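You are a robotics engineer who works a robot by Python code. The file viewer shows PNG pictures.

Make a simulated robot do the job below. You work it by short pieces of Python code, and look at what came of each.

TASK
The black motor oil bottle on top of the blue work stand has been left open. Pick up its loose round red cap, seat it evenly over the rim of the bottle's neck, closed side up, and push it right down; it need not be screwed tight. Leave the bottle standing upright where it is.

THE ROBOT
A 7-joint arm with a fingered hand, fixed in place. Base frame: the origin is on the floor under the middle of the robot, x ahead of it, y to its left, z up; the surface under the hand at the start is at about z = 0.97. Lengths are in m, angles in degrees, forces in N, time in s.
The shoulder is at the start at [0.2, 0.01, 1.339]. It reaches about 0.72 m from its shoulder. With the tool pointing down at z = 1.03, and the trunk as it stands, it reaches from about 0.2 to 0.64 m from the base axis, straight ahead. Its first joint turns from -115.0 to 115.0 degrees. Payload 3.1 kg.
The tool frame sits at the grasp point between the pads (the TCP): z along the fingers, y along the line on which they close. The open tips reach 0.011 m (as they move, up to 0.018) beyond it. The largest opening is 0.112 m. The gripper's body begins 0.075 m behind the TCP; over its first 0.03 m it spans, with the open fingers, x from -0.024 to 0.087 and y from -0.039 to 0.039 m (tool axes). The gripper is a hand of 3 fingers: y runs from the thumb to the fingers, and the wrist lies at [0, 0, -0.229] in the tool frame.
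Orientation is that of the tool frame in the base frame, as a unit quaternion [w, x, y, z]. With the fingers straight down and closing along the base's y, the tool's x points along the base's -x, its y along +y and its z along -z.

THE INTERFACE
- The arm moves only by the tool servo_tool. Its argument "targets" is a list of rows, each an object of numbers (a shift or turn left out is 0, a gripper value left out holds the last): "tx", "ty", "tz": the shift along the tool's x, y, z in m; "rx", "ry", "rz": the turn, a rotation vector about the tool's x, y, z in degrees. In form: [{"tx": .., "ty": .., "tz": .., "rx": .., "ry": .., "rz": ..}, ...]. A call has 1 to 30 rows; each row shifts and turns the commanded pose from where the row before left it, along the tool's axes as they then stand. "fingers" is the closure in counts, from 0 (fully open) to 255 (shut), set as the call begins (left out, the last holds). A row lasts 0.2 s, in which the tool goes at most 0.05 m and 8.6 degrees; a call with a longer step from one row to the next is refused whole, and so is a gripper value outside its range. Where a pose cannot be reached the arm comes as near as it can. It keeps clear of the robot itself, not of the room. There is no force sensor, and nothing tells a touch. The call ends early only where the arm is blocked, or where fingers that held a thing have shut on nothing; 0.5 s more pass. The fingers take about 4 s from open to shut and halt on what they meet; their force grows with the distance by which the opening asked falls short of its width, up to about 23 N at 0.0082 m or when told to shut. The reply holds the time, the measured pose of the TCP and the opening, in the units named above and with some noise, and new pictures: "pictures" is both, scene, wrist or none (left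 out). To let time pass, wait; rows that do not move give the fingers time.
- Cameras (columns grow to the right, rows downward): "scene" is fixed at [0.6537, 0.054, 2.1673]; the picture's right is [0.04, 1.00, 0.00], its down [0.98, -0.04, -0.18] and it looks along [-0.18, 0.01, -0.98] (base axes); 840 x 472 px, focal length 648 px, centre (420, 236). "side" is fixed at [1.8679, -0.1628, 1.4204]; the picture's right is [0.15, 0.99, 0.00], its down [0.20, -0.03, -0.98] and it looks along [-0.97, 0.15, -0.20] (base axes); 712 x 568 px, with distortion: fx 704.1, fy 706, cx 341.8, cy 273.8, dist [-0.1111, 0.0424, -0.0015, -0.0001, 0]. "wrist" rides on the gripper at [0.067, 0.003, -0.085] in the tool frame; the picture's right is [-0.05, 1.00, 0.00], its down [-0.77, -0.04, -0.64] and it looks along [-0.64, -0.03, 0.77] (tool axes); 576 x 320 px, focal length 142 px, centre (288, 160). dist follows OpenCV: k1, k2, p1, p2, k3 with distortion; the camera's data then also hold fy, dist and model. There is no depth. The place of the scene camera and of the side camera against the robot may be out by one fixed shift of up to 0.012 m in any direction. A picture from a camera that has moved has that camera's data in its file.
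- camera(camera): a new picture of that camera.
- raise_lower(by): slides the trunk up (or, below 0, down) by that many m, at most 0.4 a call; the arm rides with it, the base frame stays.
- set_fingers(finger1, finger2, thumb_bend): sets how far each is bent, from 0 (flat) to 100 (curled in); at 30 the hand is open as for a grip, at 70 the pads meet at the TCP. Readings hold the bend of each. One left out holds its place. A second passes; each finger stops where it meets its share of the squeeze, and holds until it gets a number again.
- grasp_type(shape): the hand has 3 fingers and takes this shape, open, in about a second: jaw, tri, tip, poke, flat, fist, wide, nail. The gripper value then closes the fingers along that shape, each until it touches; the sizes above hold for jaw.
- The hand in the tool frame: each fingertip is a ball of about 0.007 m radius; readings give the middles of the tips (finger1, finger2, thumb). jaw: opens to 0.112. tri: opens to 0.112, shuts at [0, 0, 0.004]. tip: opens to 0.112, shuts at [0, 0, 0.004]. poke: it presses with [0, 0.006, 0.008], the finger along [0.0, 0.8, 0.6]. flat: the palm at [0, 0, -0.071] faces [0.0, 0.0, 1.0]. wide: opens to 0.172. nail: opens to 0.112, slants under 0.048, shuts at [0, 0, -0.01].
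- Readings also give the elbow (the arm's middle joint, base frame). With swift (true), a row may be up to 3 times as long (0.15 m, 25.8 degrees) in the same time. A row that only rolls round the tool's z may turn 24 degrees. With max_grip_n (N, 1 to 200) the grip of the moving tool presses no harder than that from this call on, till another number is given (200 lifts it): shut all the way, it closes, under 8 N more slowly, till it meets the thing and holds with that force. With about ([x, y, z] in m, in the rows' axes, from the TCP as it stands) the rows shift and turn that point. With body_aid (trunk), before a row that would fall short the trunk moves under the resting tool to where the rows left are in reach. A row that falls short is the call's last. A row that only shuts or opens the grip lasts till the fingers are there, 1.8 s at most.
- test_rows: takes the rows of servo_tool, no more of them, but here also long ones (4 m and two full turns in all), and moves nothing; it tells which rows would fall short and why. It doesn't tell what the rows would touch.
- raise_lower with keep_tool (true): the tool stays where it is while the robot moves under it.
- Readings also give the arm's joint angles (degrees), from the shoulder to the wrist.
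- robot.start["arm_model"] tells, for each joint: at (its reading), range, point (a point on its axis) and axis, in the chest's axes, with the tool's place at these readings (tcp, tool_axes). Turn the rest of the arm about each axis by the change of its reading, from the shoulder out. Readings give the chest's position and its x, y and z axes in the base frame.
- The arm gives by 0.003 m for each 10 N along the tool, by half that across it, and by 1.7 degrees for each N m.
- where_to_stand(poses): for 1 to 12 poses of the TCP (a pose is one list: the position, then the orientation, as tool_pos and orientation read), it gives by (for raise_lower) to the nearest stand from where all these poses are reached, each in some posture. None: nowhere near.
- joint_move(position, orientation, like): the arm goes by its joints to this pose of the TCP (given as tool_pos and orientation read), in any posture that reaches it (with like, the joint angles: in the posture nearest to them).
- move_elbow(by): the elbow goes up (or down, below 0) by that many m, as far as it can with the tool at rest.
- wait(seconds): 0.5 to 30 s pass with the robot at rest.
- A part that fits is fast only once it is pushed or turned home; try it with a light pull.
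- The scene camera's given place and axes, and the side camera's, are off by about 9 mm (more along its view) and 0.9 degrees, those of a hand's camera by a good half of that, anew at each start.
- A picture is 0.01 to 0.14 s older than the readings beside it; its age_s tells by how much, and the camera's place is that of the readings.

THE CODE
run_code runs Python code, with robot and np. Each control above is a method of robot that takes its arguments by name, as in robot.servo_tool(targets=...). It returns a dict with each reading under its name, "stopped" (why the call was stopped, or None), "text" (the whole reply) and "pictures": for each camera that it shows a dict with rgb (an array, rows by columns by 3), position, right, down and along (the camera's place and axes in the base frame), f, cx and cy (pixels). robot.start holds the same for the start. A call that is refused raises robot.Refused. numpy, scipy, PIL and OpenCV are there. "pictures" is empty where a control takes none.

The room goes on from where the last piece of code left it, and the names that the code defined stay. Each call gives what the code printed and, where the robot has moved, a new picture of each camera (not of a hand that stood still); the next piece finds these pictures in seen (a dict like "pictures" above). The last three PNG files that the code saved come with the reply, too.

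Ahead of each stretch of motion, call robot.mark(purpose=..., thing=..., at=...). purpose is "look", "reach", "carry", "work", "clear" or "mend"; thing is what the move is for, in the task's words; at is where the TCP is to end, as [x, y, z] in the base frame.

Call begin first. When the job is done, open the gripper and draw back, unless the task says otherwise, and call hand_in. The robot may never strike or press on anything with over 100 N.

Request:
begin()

```text
The code runs in /workdir/runs/start0.
t: 0.0
tool_pos: [0.4481, 0.2386, 1.1948]
orientation: [0.0, -0.001, 1.0, -0.001]
opening: 0.1119
shape: jaw
bend: [30.0, 30.0, 30.0]
fingertips: [[0.0104, 0.0617, 0.0047], [-0.0097, 0.0612, 0.0049], [0.0005, -0.0637, 0.0045]]
joint angles: [-4.1, -38.3, 28.2, 103.2, 0.0, 48.5, -47.7]
elbow: [0.3014, 0.1023, 1.549]
trunk travel left (down, up): [-0.936, 0.054]
chest position: [0.0029, 0.0027, 1.3584]
chest axes: [[1.0, 0.0004, -0.0015], [-0.0004, 1.0, -0.002], [0.0015, 0.002, 1.0]]
at 0 s; pictures: scene, wrist, side
```

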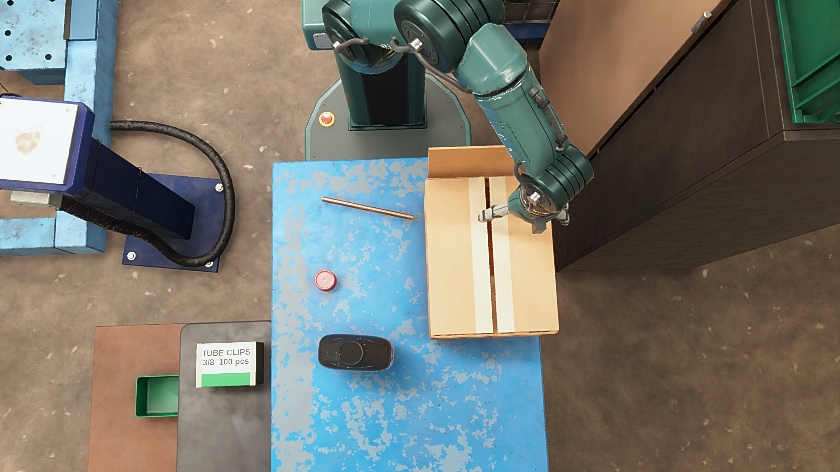

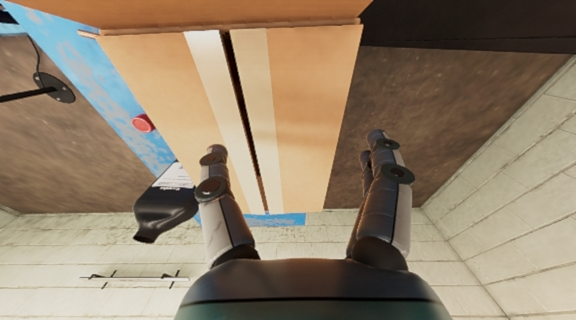

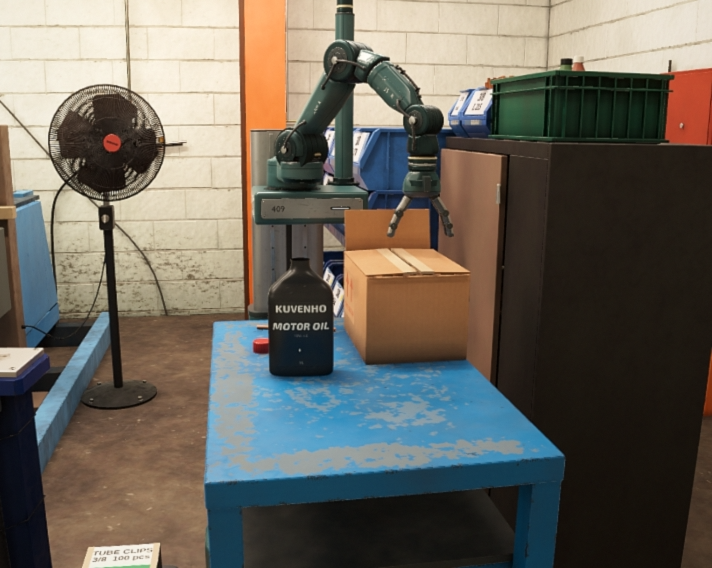

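```python
import cv2, json
from PIL import Image
S=robot.start
print({k:v for k,v in S.items() if k not in('pictures','text')})
for c,p in S['pictures'].items():
    print(c,{k:v for k,v in p.items() if k!='rgb'})
def crop(p,box,sc,name,gamma=1.0):
    im=p['rgb'] if isinstance(p,dict) else p
    x0,y0,x1,y1=box
    a=im[y0:y1,x0:x1].astype(float)
    a=(255*(a/255)**gamma).astype(np.uint8)
    a=cv2.resize(a,None,fx=sc,fy=sc,interpolation=cv2.INTER_CUBIC)
    Image.fromarray(a).save(name)
P=S['pictures']
crop(P['scene'],(295,255,415,385),8,'a.png',0.7)
crop(P['side'],(235,245,355,385),7,'b.png',0.7)
crop(P['wrist'],(110,95,230,255),6,'c.png',0.7)
```

```text
{'stopped': None, 't': 0.0, 'tool_pos': [0.4481, 0.2386, 1.1948], 'orientation': [0.0, -0.001, 1.0, -0.001], 'opening': 0.1119, 'shape': 'jaw', 'bend': [30.0, 30.0, 30.0], 'fingertips': [[0.0104, 0.0617, 0.0047], [-0.0097, 0.0612, 0.0049], [0.0005, -0.0637, 0.0045]], 'joint angles': [-4.1, -38.3, 28.2, 103.2, 0.0, 48.5, -47.7], 'elbow': [0.3014, 0.1023, 1.549], 'trunk travel left (down, up)': [-0.936, 0.054], 'chest position': [0.0029, 0.0027, 1.3584], 'chest axes': [[1.0, 0.0004, -0.0015], [-0.0004, 1.0, -0.002], [0.0015, 0.002, 1.0]], 'arm_model': {'at': [-4.11, -38.27, 28.23, 103.19, 0.03, 48.52, -47.67], 'range': [[-112.0, 112.0], [-135.0, 135.0], [-18.0, 155.0], [2.0, 147.0], [-164.0, 164.0], [-115.0, 115.0], [-172.0, 172.0]], 'point': [[0.0581, -0.0026, -0.0998], [0.1976, 0.0073, -0.0196], [0.1975, 0.0073, 0.0004], [0.3013, 0.1018, 0.1925], [0.3579, 0.1535, 0.1696], [0.4437, 0.2318, 0.0677], [0.4438, 0.232, -0.0023]], 'axis': [[0.0015, 0.002, -1.0], [0.0015, 0.002, -1.0], [-0.674, 0.7387, 0.0005], [-0.674, 0.7387, 0.0005], [0.555, 0.5068, -0.6597], [-0.6738, 0.7389, 0.0008], [0.0021, 0.003, -1.0]], 'slides':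 [False, False, False, False, False, False, False], 'tcp': [0.4441, 0.2325, -0.161], 'tool_axes': [[-1.0, -0.0005, -0.0021], [-0.0005, 1.0, 0.003], [0.0021, 0.003, -1.0]]}}
scene {'position': array([0.6537, 0.054 , 2.1673]), 'right': array([0.0382, 0.9993, 0.    ]), 'down': array([ 0.9832, -0.0376, -0.1788]), 'along': array([-0.1787,  0.0068, -0.9839]), 'f': 648.4, 'cx': 420.0, 'cy': 236.0, 'age_s': 0.045}
wrist {'position': array([0.3806, 0.2415, 1.2805]), 'right': array([ 0.0472,  0.9989, -0.0024]), 'down': array([ 0.771 , -0.0349,  0.636 ]), 'along': array([ 0.6352, -0.0319, -0.7718]), 'f': 141.6, 'cx': 288.0, 'cy': 160.0, 'age_s': 0.019}
side {'position': array([ 1.8679, -0.1628,  1.4204]), 'right': array([0.155 , 0.9879, 0.    ]), 'down': array([ 0.1994, -0.0313, -0.9794]), 'along': array([-0.9676,  0.1518, -0.2019]), 'f': 704.1, 'cx': 341.8, 'cy': 273.8, 'fy': 706.0, 'dist': array([-1.111e-01,  4.240e-02, -1.500e-03, -1.000e-04,  0.000e+00]), 'model': 'radial', 'age_s': 0.022}
at 0 s; pictures: a.png, b.png, c.png
```

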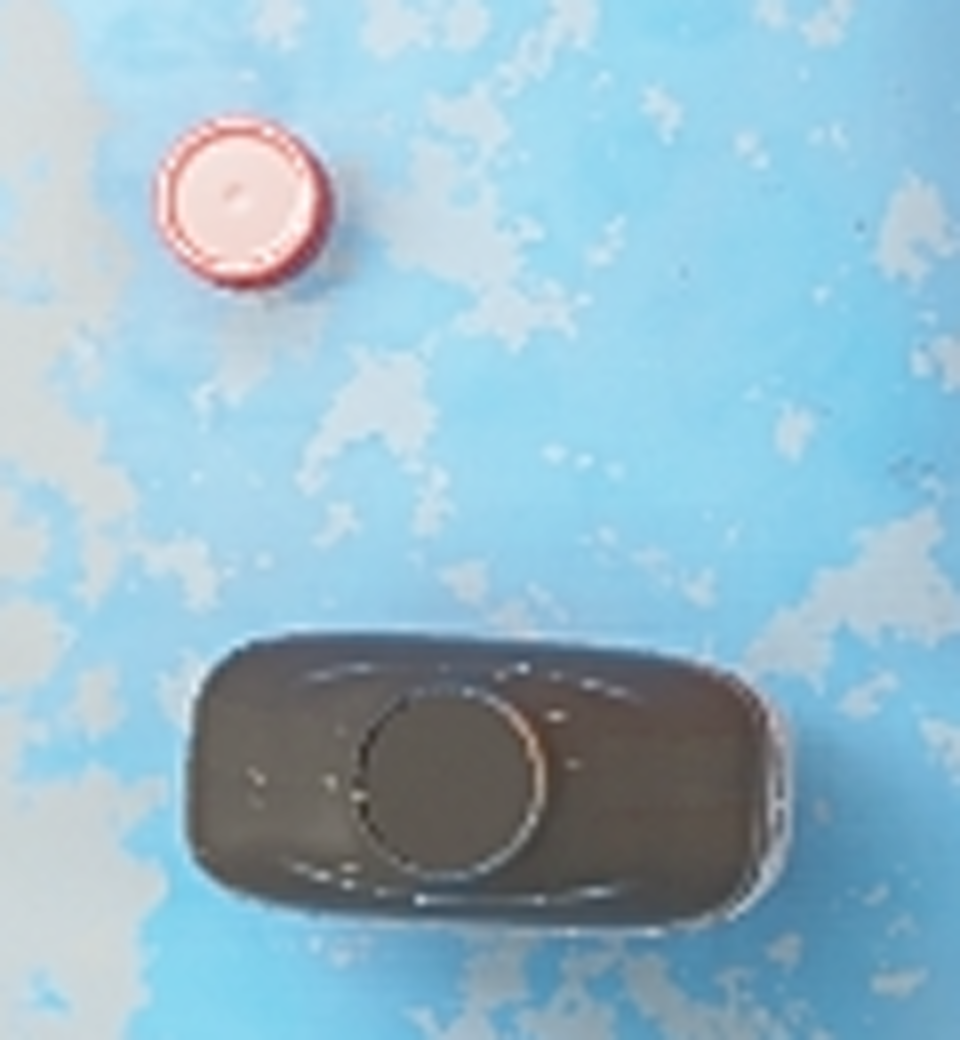

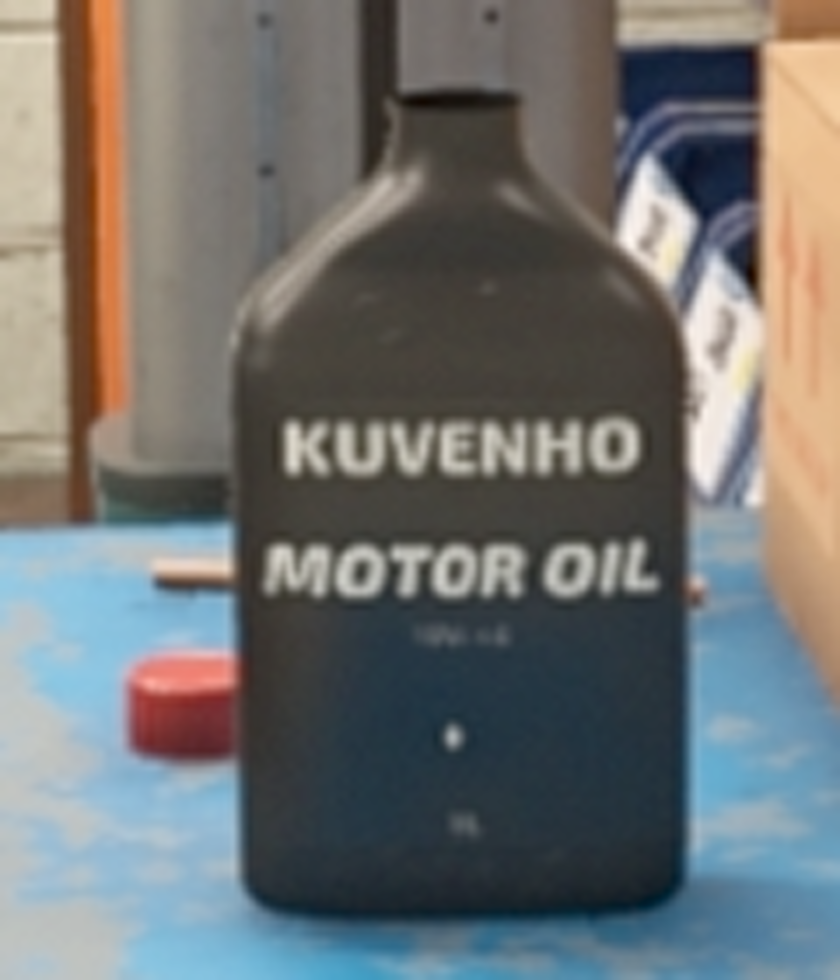

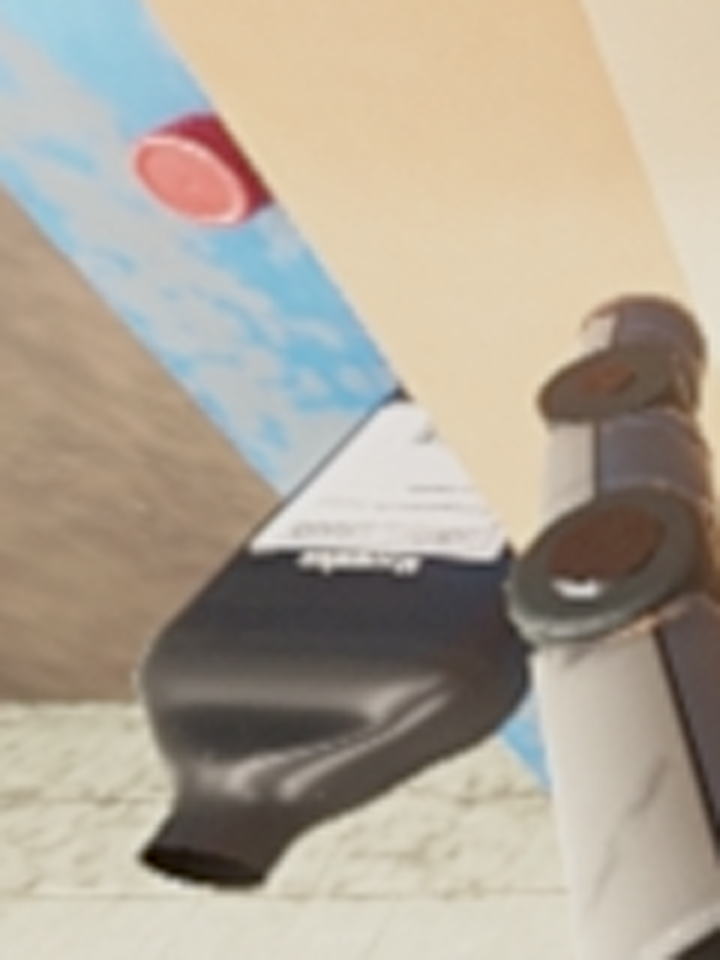

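```python
from scipy.spatial.transform import Rotation as Rot
from scipy.optimize import least_squares
def ray(p,u,v):
    if 'dist' in p:
        K=np.array([[p['f'],0,p['cx']],[0,p['fy'],p['cy']],[0,0,1]])
        x,y=cv2.undistortPoints(np.array([[[u,v]]],float),K,np.array(p['dist']))[0,0]
    else:
        x,y=(u-p['cx'])/p['f'],(v-p['cy'])/p['f']
    d=x*np.array(p['right'])+y*np.array(p['down'])+np.array(p['along'])
    return np.array(p['position']),d/np.linalg.norm(d)
def proj(p,X):
    X=np.atleast_2d(X)-np.array(p['position'])
    c=np.stack([X@np.array(p['right']),X@np.array(p['down']),X@np.array(p['along'])],1)
    if 'dist' in p:
        K=np.array([[p['f'],0,p['cx']],[0,p['fy'],p['cy']],[0,0,1]])
        return cv2.projectPoints(c,np.zeros(3),np.zeros(3),K,np.array(p['dist']))[0][:,0]
    return np.stack([p['cx']+p['f']*c[:,0]/c[:,2],p['cy']+p['f']*c[:,1]/c[:,2]],1)
def tri(rs):
    A=np.zeros((3,3));b=np.zeros(3)
    for o,d in rs:
        M=np.eye(3)-np.outer(d,d);A+=M;b+=M@o
    X=np.linalg.solve(A,b)
    return X,[round(float(np.linalg.norm(np.cross(X-o,d))),4) for o,d in rs]
def atz(p,u,v,z):
    o,d=ray(p,u,v);return o+d*(z-o[2])/d[2]
np.set_printoptions(precision=4,suppress=True)
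cs=ray(P['scene'],295+236/8,255+197/8); cw=ray(P['wrist'],110+192/6,95+180/6); cd=ray(P['side'],235+187/7,245+672/7)
ns=ray(P['scene'],295+450/8,255+783/8); nw=ray(P['wrist'],110+203/6,95+866/6); nd=ray(P['side'],235+458/7,245+99/7)
print('cap',tri([cs,cw,cd]),tri([cs,cd]),tri([cs,cw]))
print('neck',tri([ns,nw,nd]),tri([ns,nd]),tri([ns,nw]))
print('table corner',tri([ray(P['scene'],273,163),ray(P['side'],213.5,321.5)]))
print('box top corners',tri([ray(P['scene'],430,335),ray(P['side'],366,277)]),tri([ray(P['scene'],558,331),ray(P['side'],470,271)]))
print('flap',tri([ray(P['scene'],428,148),ray(P['side'],344,210)]))
def Rq(q): return Rot.from_quat([q[1],q[2],q[3],q[0]])
R0=Rq(S['orientation']).as_matrix()
tips=np.array(S['tool_pos'])+np.array(S['fingertips'])@R0.T
for c in P: print(c,proj(P[c],tips))
crop(P['scene'],(470,170,590,250),8,'a.png',0.7)
crop(P['side'],(370,150,480,250),8,'b.png',0.7)
crop(P['wrist'],(170,110,440,280),4,'c.png',0.7)
```

```text
cap (array([ 0.5096, -0.1083,  0.9928]), [0.0078, 0.0151, 0.0123]) (array([ 0.516 , -0.1124,  1.0071]), [0.0001, 0.0001]) (array([ 0.5131, -0.1172,  0.9662]), [0.0022, 0.0022])
neck (array([ 0.6472, -0.0442,  1.1833]), [0.0045, 0.0124, 0.011]) (array([ 0.6485, -0.0464,  1.1948]), [0.001, 0.001]) (array([ 0.6509, -0.0473,  1.1702]), [0.0037, 0.0037])
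table corner (array([ 0.289 , -0.2112,  0.9886]), [0.0016, 0.0016])
box top corners (array([0.6263, 0.0737, 1.154 ]), [0.0032, 0.0032]) (array([0.6283, 0.2715, 1.1587]), [0.0039, 0.0039])
flap (array([0.3548, 0.0783, 1.2464]), [0.0011, 0.0011])
scene [[573.9262 205.5781]
 [574.6503 218.3428]
 [493.3185 214.9707]]
wrist [[371.7392 138.6682]
 [363.0817 159.6281]
 [209.7524 156.0273]]
side [[452.0912 239.049 ]
 [454.7893 240.5995]
 [396.0424 240.9515]]
at 0 s; pictures: a.png, b.png, c.png
```

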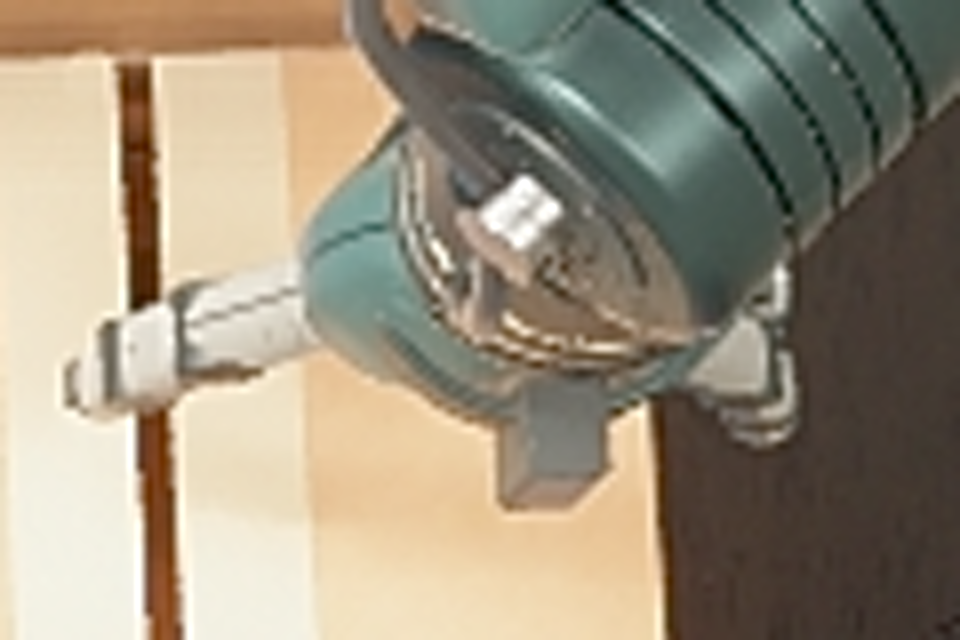

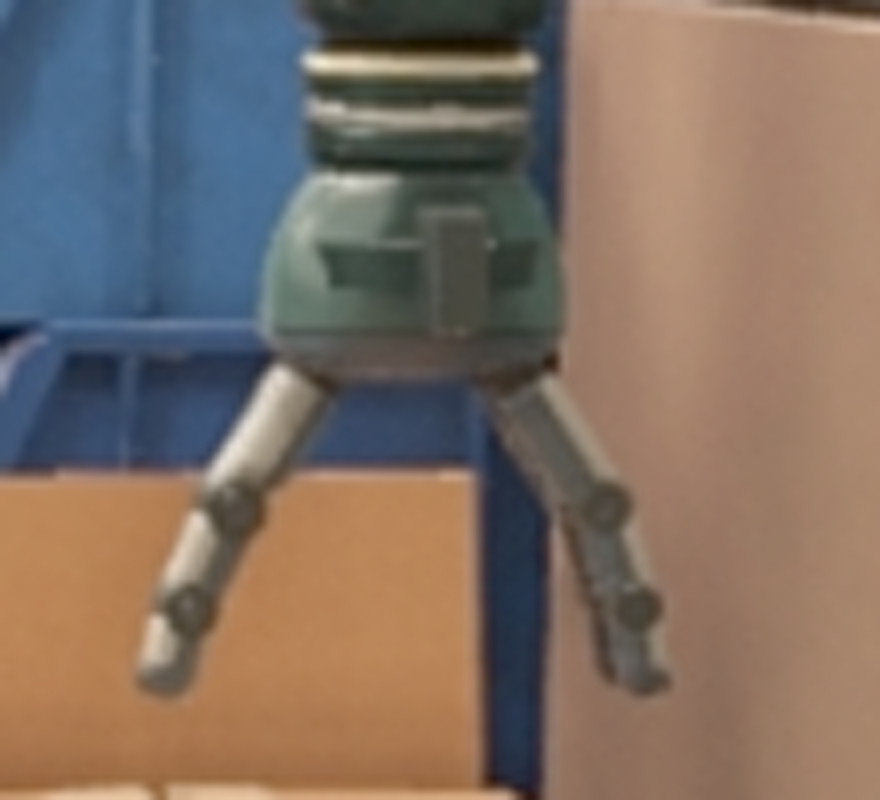

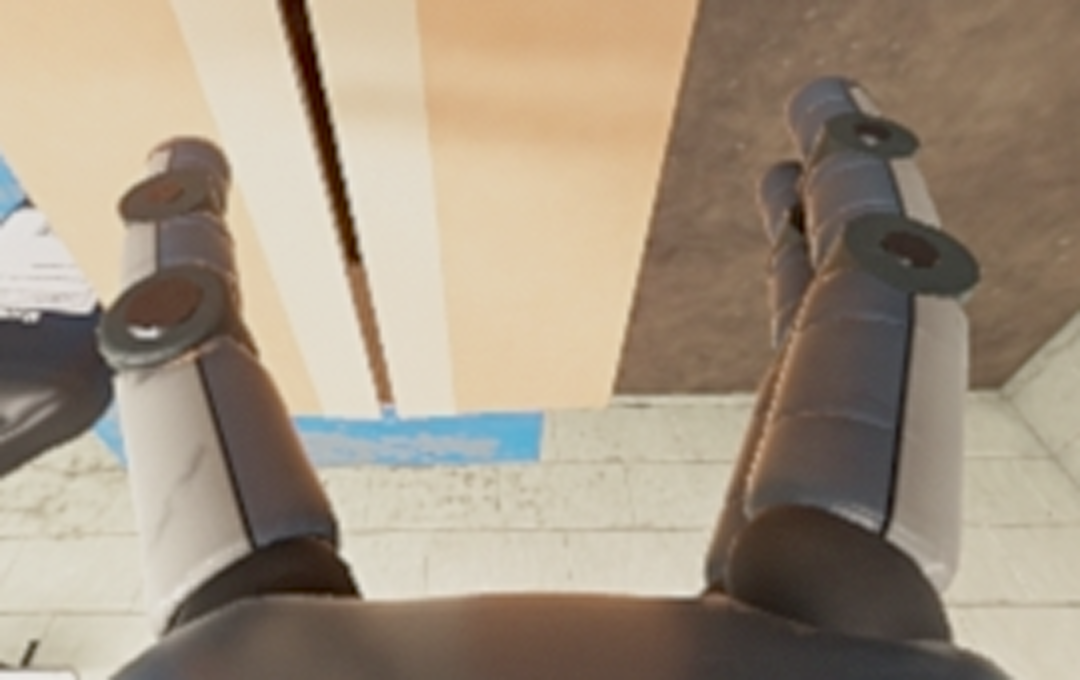

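```python
r=robot.camera(camera='wrist'); print({k:v for k,v in r.items() if k!='pictures'})
def snap(n=6,cams=('scene','side','wrist')):
    out={};poses=[]
    for c in cams:
        ims=[];ps=[]
        for i in range(n):
            r=robot.camera(camera=c);p=r['pictures'][c];ims.append(p['rgb'].astype(float));ps.append(p)
            if 'tool_pos' in r: poses.append(r)
        q=dict(ps[-1]);q['rgb']=np.mean(ims,0)
        for k in('position','right','down','along'): q[k]=np.mean([p[k] for p in ps],0)
        q['sd']=np.std([p['position'] for p in ps],0)
        out[c]=q
    if poses:
        out['pos']=np.mean([r['tool_pos'] for r in poses],0)
        out['R']=Rot.concatenate([Rq(r['orientation']) for r in poses]).mean().as_matrix()
        out['tips']=np.mean([r['fingertips'] for r in poses],0)
    return out
V=[snap()]
print({k:v for k,v in V[0].items() if k in('pos','R','tips')}, V[0]['wrist']['position'],V[0]['wrist']['sd'])
for x in (0.64,0.65,0.66,0.67):
    print(x,robot.where_to_stand(poses=[[0.51,-0.10,0.985,0,0,1,0],[x,-0.03,1.22,0,0,1,0],[x,-0.03,1.17,0,0,1,0]])['text'])
    d=R0.T@(np.array([x,-0.03,1.22])-np.array(S['tool_pos']))
    print(robot.test_rows(targets=[dict(tx=d[0],ty=d[1],tz=d[2]),dict(tz=0.05)])['text'])
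```

```text
{'stopped': None, 'text': 'taken', 'taken': ''}
{} [0.3806 0.2415 1.2805] [0. 0. 0.]
0.64 by: 0.0
every row is in reach
fingertips at the last pose, as now bent (base frame): [[0.628, 0.029, 1.166], [0.648, 0.029, 1.166], [0.638, -0.096, 1.167]]
0.65 by: None
every row is in reach
fingertips at the last pose, as now bent (base frame): [[0.638, 0.029, 1.166], [0.658, 0.029, 1.166], [0.648, -0.096, 1.167]]
0.66 by: None
every row is in reach
fingertips at the last pose, as now bent (base frame): [[0.648, 0.029, 1.166], [0.668, 0.029, 1.166], [0.658, -0.096, 1.167]]
0.67 by: None
would fall short: row 1, 2 (row 1: the arm is stretched; short by 0.013 m and 0.0 degrees; no clear posture reaches the last pose from here; it does with the tool turned by [11.0, -11.0, 0.0] degrees about the base axes; with body_aid the robot looks for a place from which the rows are in reach)
fingertips at the last pose, as now bent (base frame): [[0.658, 0.029, 1.166], [0.678, 0.029, 1.166], [0.668, -0.096, 1.167]]
at 0 s; pictures: scene, wrist, side
```

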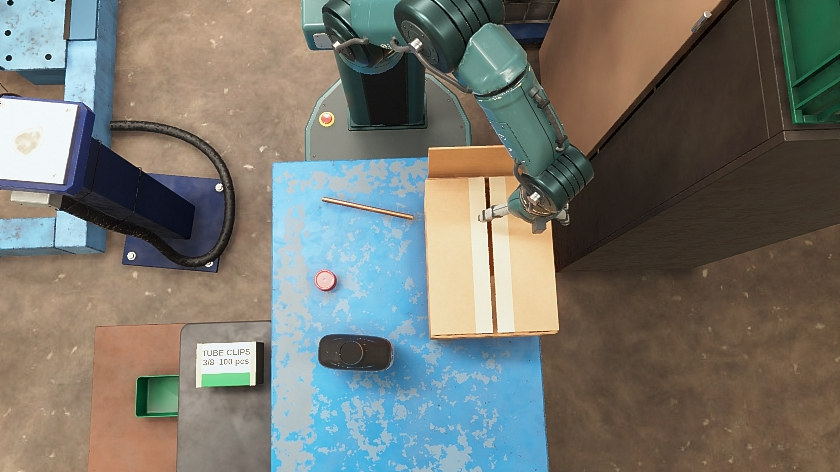

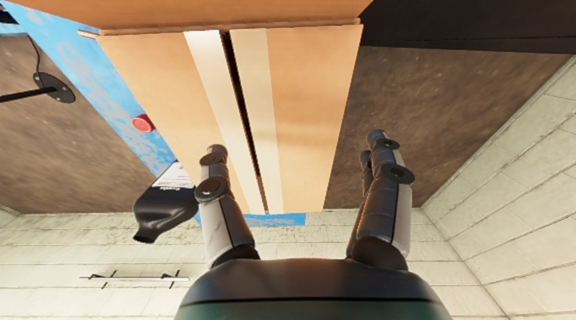

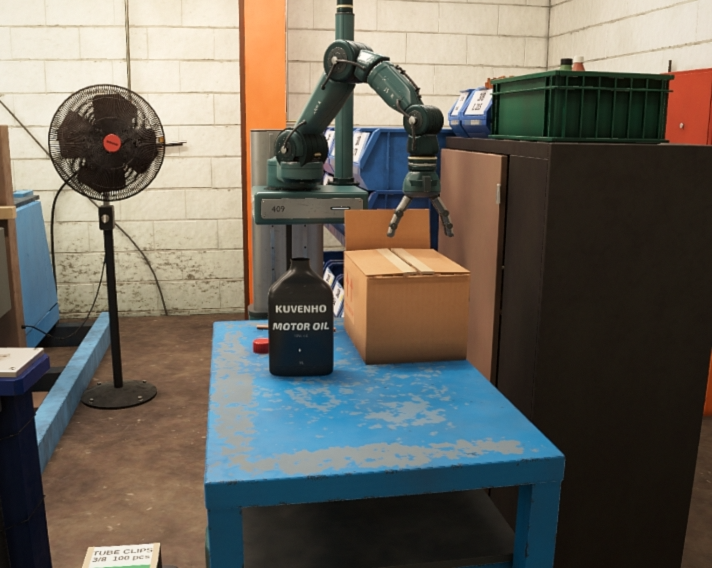

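```python
RD=np.diag([-1.,1,-1])
last=S; LOG=[S]
def state(r=None):
    r=r or last
    return np.array(r['tool_pos']),Rq(r['orientation']).as_matrix()
def bez(ctrl,n):
    ctrl=np.array(ctrl,float)
    from math import comb
    t=np.linspace(0,1,400)[:,None];k=len(ctrl)-1
    C=sum(comb(k,i)*t**i*(1-t)**(k-i)*ctrl[i] for i in range(k+1))
    s=np.r_[0,np.cumsum(np.linalg.norm(np.diff(C,axis=0),axis=1))]
    w=np.minimum(1,np.minimum(np.arange(1,n+1),np.arange(n,0,-1))/3.);u=np.cumsum(w)/w.sum()*s[-1]
    return np.stack([np.interp(u,s,C[:,j]) for j in range(3)],1)
def mkrows(p,R,pts,Rend=None):
    rows=[];n=len(pts)
    rv=np.zeros(3) if Rend is None else Rot.from_matrix(R.T@Rend).as_rotvec()/n
    for q in pts:
        d=R.T@(q-p);e=np.degrees(rv)
        rows.append(dict(tx=float(d[0]),ty=float(d[1]),tz=float(d[2]),rx=float(e[0]),ry=float(e[1]),rz=float(e[2])))
        p=q;R=R@Rot.from_rotvec(rv).as_matrix()
    return rows
def go(rows,**kw):
    global last
    last=robot.servo_tool(targets=rows,**kw);LOG.append(last);print(last['text']);return last
V[0]['r']=S
p,R=state()
tgt=np.array([0.508,-0.099,1.06])
pts=bez([p,[0.48,0.05,1.225],[0.508,-0.099,1.24],tgt],15)
print(pts,np.linalg.norm(np.diff(pts,axis=0),axis=1).max())
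rows=mkrows(p,RD,pts)
t=robot.test_rows(targets=rows)['text'];print(t)
if t.startswith('every'):
    robot.mark(purpose='reach',thing='red cap',at=tgt.tolist())
    go(rows,fingers=95)
    V.append(snap());V[-1]['r']=last
```

```text
[[ 0.45    0.2276  1.1965]
 [ 0.4537  0.2057  1.1999]
 [ 0.4593  0.1728  1.2047]
 [ 0.4651  0.1397  1.2087]
 [ 0.4709  0.1066  1.2118]
 [ 0.4767  0.0734  1.2132]
 [ 0.4826  0.0402  1.2124]
 [ 0.4885  0.0072  1.208 ]
 [ 0.4943 -0.0246  1.1985]
 [ 0.4995 -0.0533  1.1817]
 [ 0.5037 -0.0757  1.157 ]
 [ 0.5063 -0.0899  1.1266]
 [ 0.5076 -0.097   1.0937]
 [ 0.508  -0.0988  1.0713]
 [ 0.508  -0.099   1.06  ]] 0.033763851695576656
every row is in reach
fingertips at the last pose, as now bent (base frame): [[0.496, -0.039, 1.056], [0.516, -0.039, 1.056], [0.507, -0.164, 1.057]]
t: 4.1
tool_pos: [0.506, -0.1015, 1.0614]
orientation: [0.0, -0.001, 1.0, -0.001]
opening: 0.07
shape: jaw
bend: [45.0, 45.0, 45.0]
fingertips: [[0.0098, 0.0414, 0.0036], [-0.0103, 0.0418, 0.0031], [-0.0003, -0.0424, 0.0041]]
joint angles: [31.2, -26.0, 50.2, 105.6, -0.1, 24.3, -95.1]
elbow: [0.3812, -0.0917, 1.4859]
joints allow a turn about the tool's z of: [280.0, -80.0]
trunk travel left (down, up): [-0.936, 0.054]
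chest position: [0.0022, 0.0001, 1.358]
chest axes: [[1.0, 0.0, -0.0019], [0.0, 1.0, -0.0002], [0.0019, 0.0002, 1.0]]
at 4 s; pictures: scene, wrist, side
```

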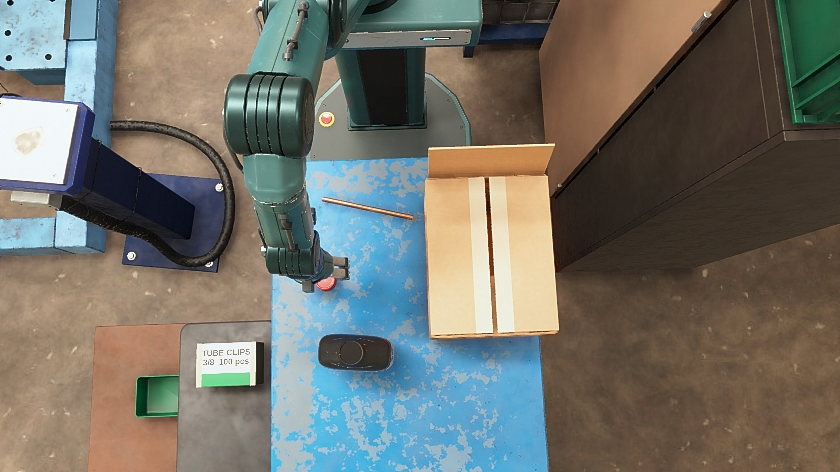

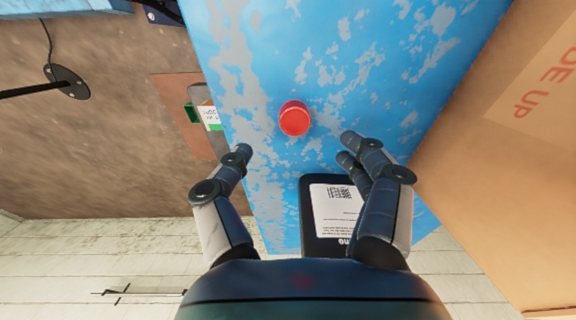

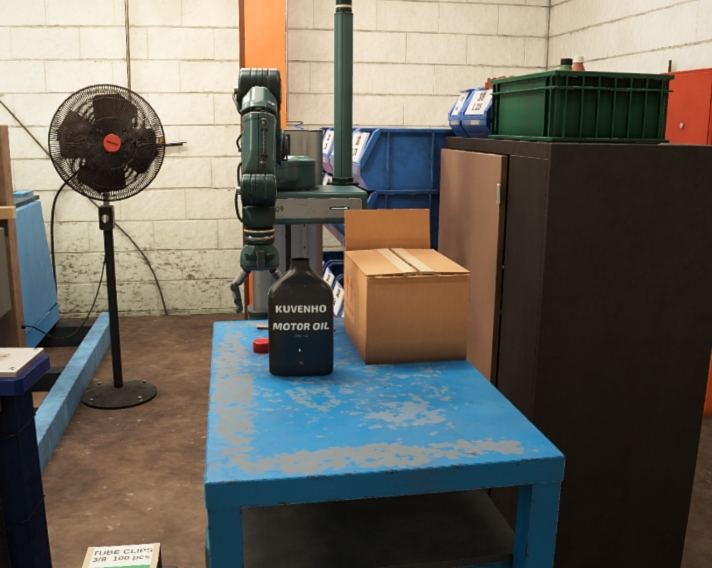

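```python
v=V[1]
p,R=state()
tips=p+np.array(last['fingertips'])@R.T
for c in('scene','side','wrist'): print(c,proj(v[c],tips))
for w in V:
    pp,RR=state(w['r']);c=w['wrist']
    print(RR.T@(c['position']-pp),RR.T@c['right'],RR.T@c['down'],RR.T@c['along'],c['position'],w['r']['pictures']['wrist']['position'] if w['r']['pictures'] else None)
crop(v['scene'],(280,235,370,305),12,'a.png',0.8)
crop(v['side'],(215,220,315,365),7,'b.png',0.7)
crop(v['wrist'],(220,85,380,185),7,'c.png',0.8)
```

```text
scene [[350.4342 263.6655]
 [350.8825 275.1968]
 [301.9344 271.44  ]]
side [[286.5784 312.8616]
 [287.5978 315.175 ]
 [244.8599 315.9461]]
wrist [[345.891  140.0596]
 [341.3785 161.6513]
 [236.0394 155.1038]]
[ 0.0675  0.0029 -0.0857] [-0.0492  0.9988  0.0004] [-0.7709 -0.0377 -0.6359] [-0.6351 -0.0316  0.7719] [0.3806 0.2415 1.2805] [0.3806 0.2415 1.2805]
[ 0.0658  0.0021 -0.0851] [-0.0484  0.9989  0.0004] [-0.7722 -0.0372 -0.6342] [-0.6334 -0.031   0.7732] [ 0.4402 -0.0994  1.1465] None
at 4 s; pictures: a.png, b.png, c.png
```

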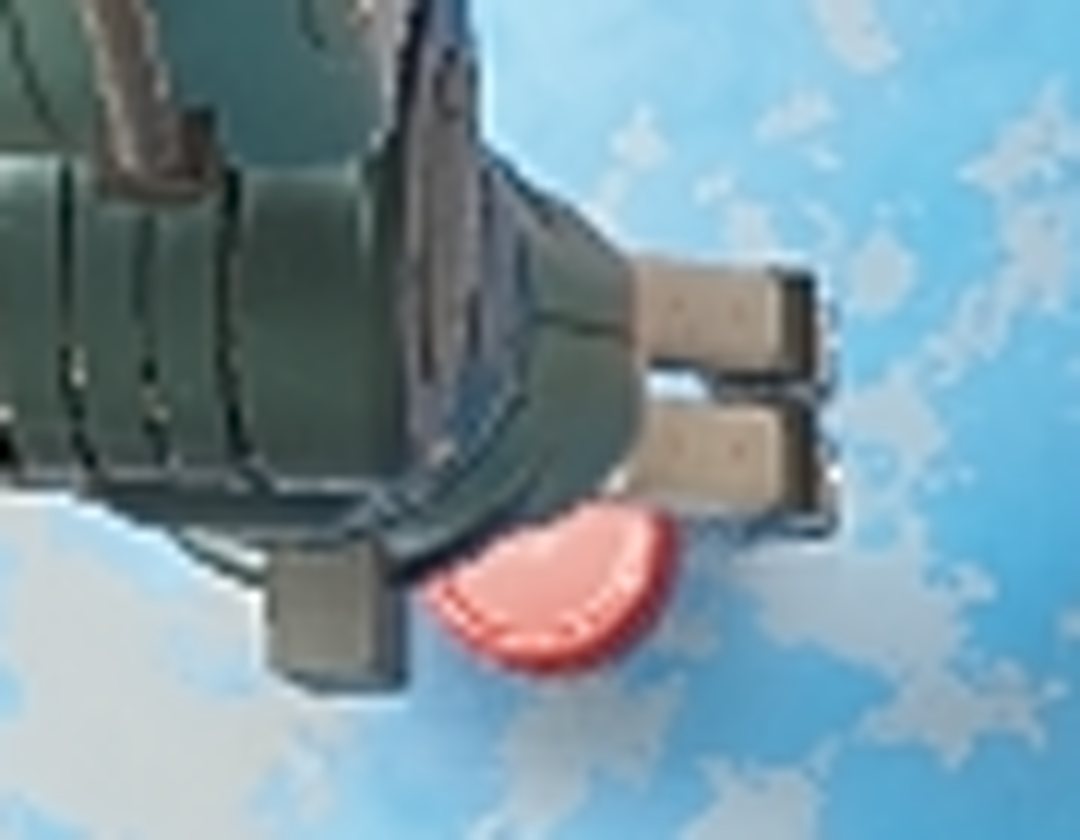

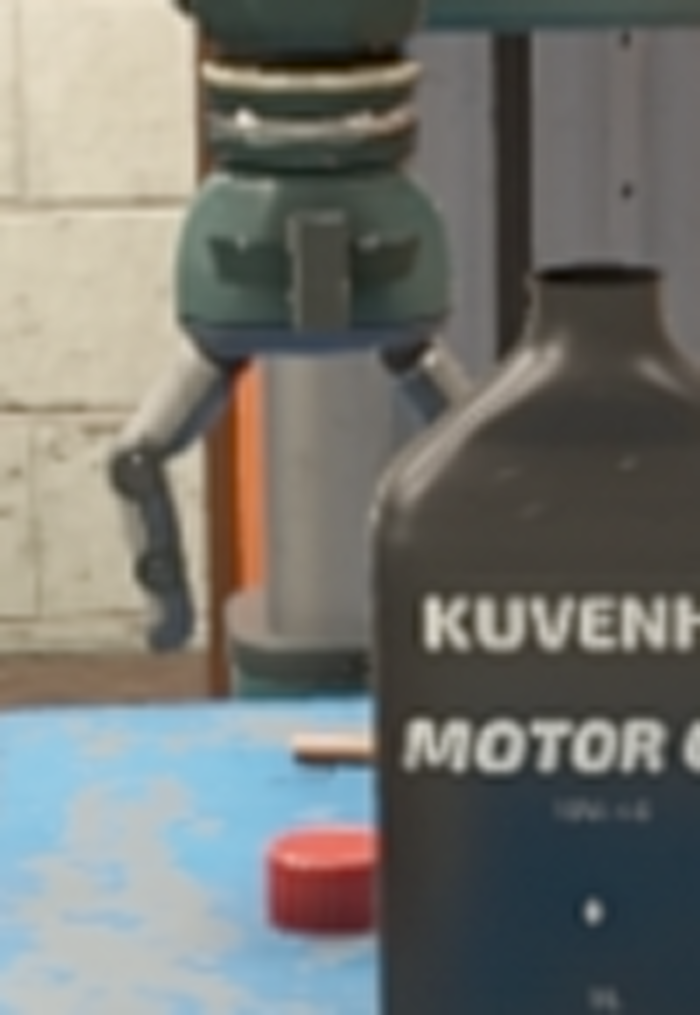

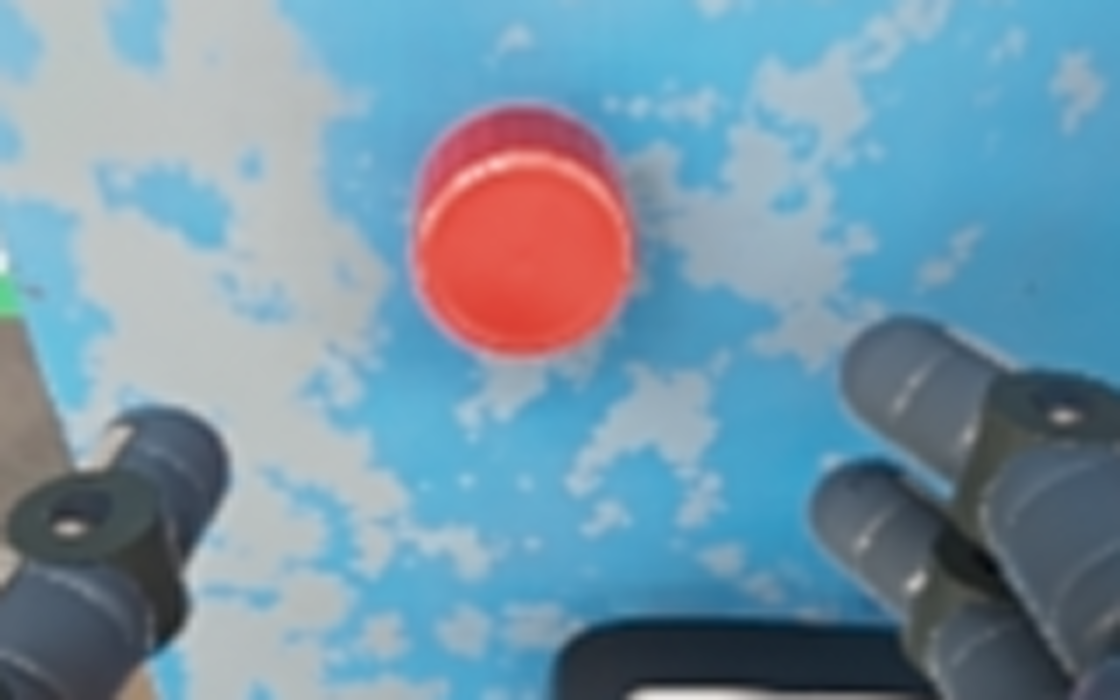

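```python
def ortho(p,z,xr,yr,res):
    xs=np.arange(xr[0],xr[1],res);ys=np.arange(yr[0],yr[1],res)
    X,Y=np.meshgrid(xs,ys,indexing='ij')
    uv=proj(p,np.stack([X.ravel(),Y.ravel(),np.full(X.size,z)],1)).reshape(X.shape+(2,)).astype(np.float32)-0.5
    return cv2.remap(p['rgb'].astype(np.float32),uv[...,0],uv[...,1],cv2.INTER_CUBIC)
xr=(0.28,1.1);yr=(-0.25,0.32);res=0.001
O=[ortho(V[0]['scene'],0.97,xr,yr,res),ortho(V[1]['wrist'],0.97,xr,yr,res),ortho(V[0]['side'],0.985,xr,yr,res),ortho(V[0]['wrist'],0.97,xr,yr,res)]
Image.fromarray(np.clip(np.hstack(O[:2]),0,255).astype(np.uint8)).save('a.png')
Image.fromarray(np.clip(np.hstack(O[2:]),0,255).astype(np.uint8)).save('b.png')
crop(V[0]['wrist'],(0,0,400,260),3,'c.png',0.8)
```

```text
at 4 s; pictures: a.png, b.png, c.png
```

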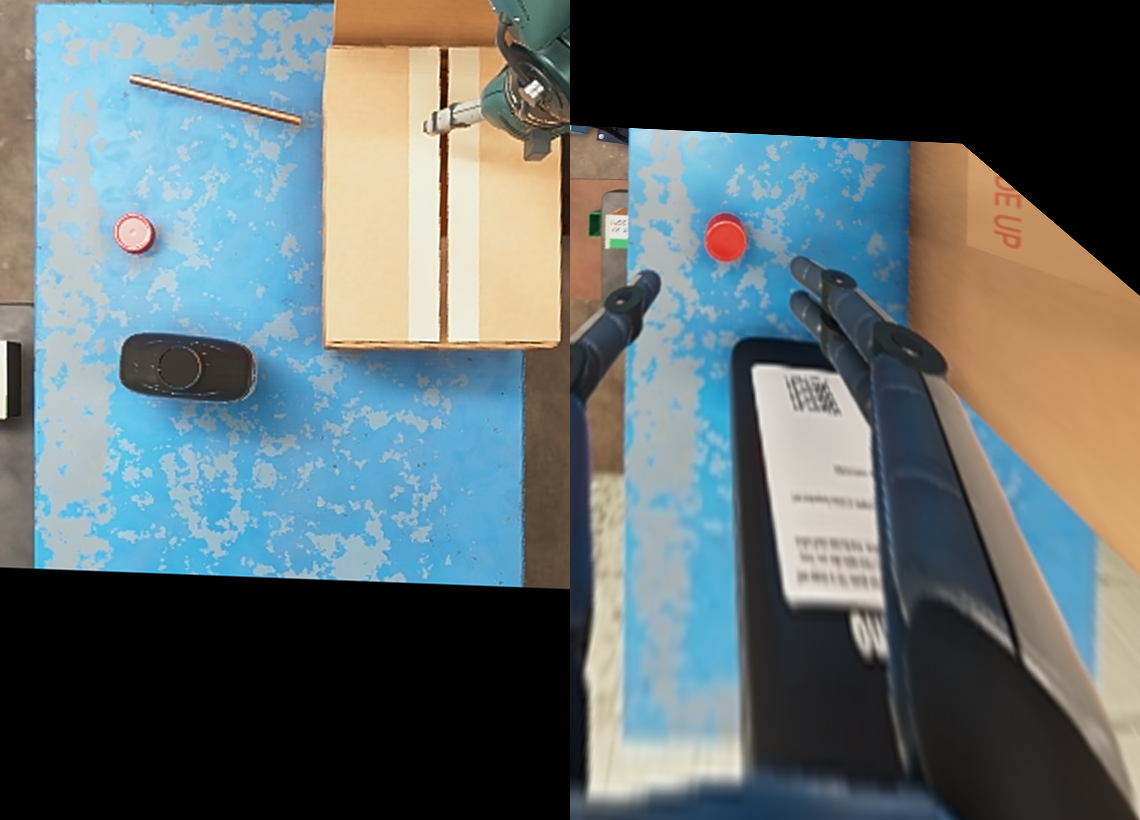

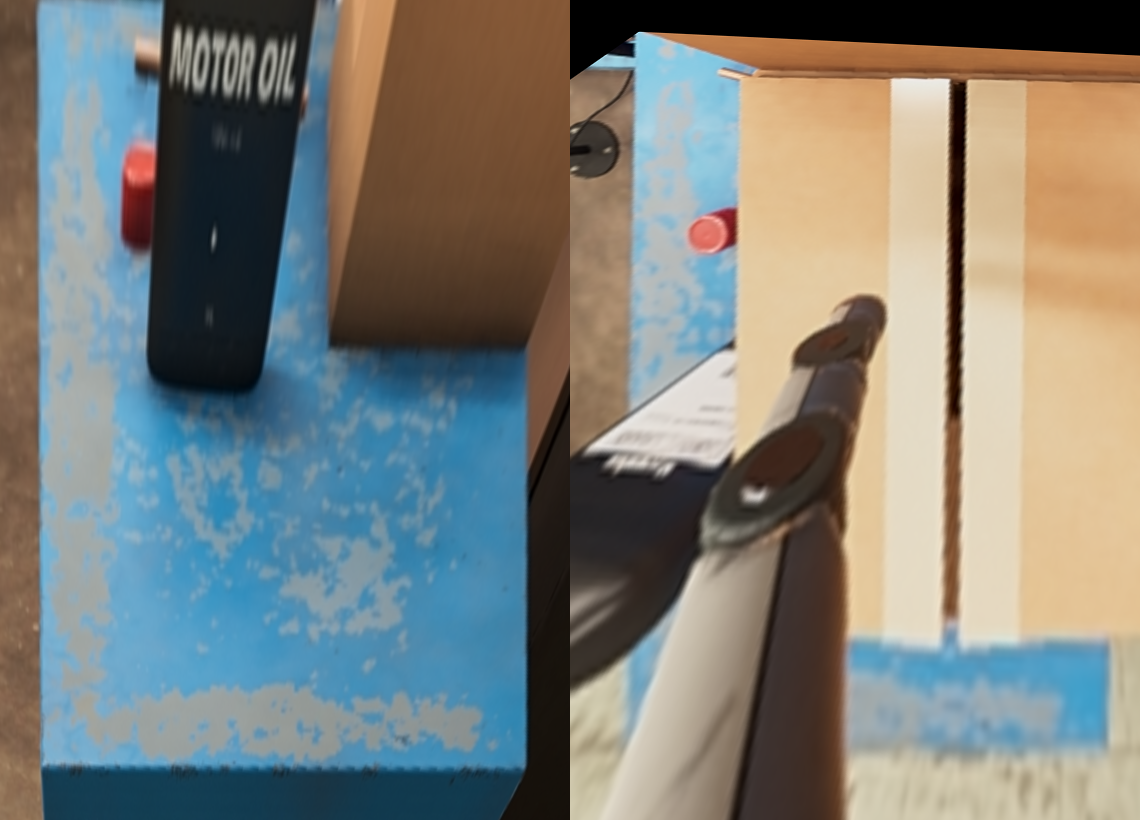

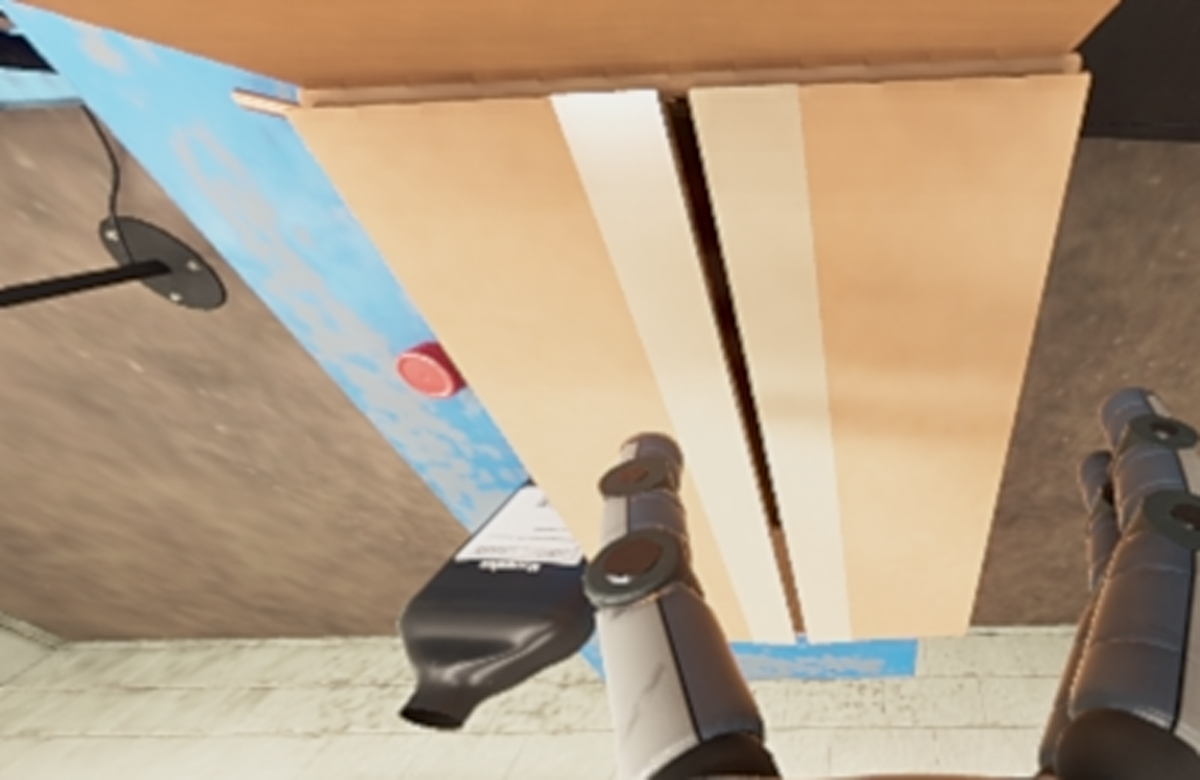

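```python
crop(V[1]['scene'],(410,135,570,345),5,'a.png',1.0)
crop(V[1]['side'],(330,200,490,375),6,'b.png',0.8)
crop(V[1]['side'],(190,305,580,500),3,'c.png',0.8)
```

```text
at 4 s; pictures: a.png, b.png, c.png
```

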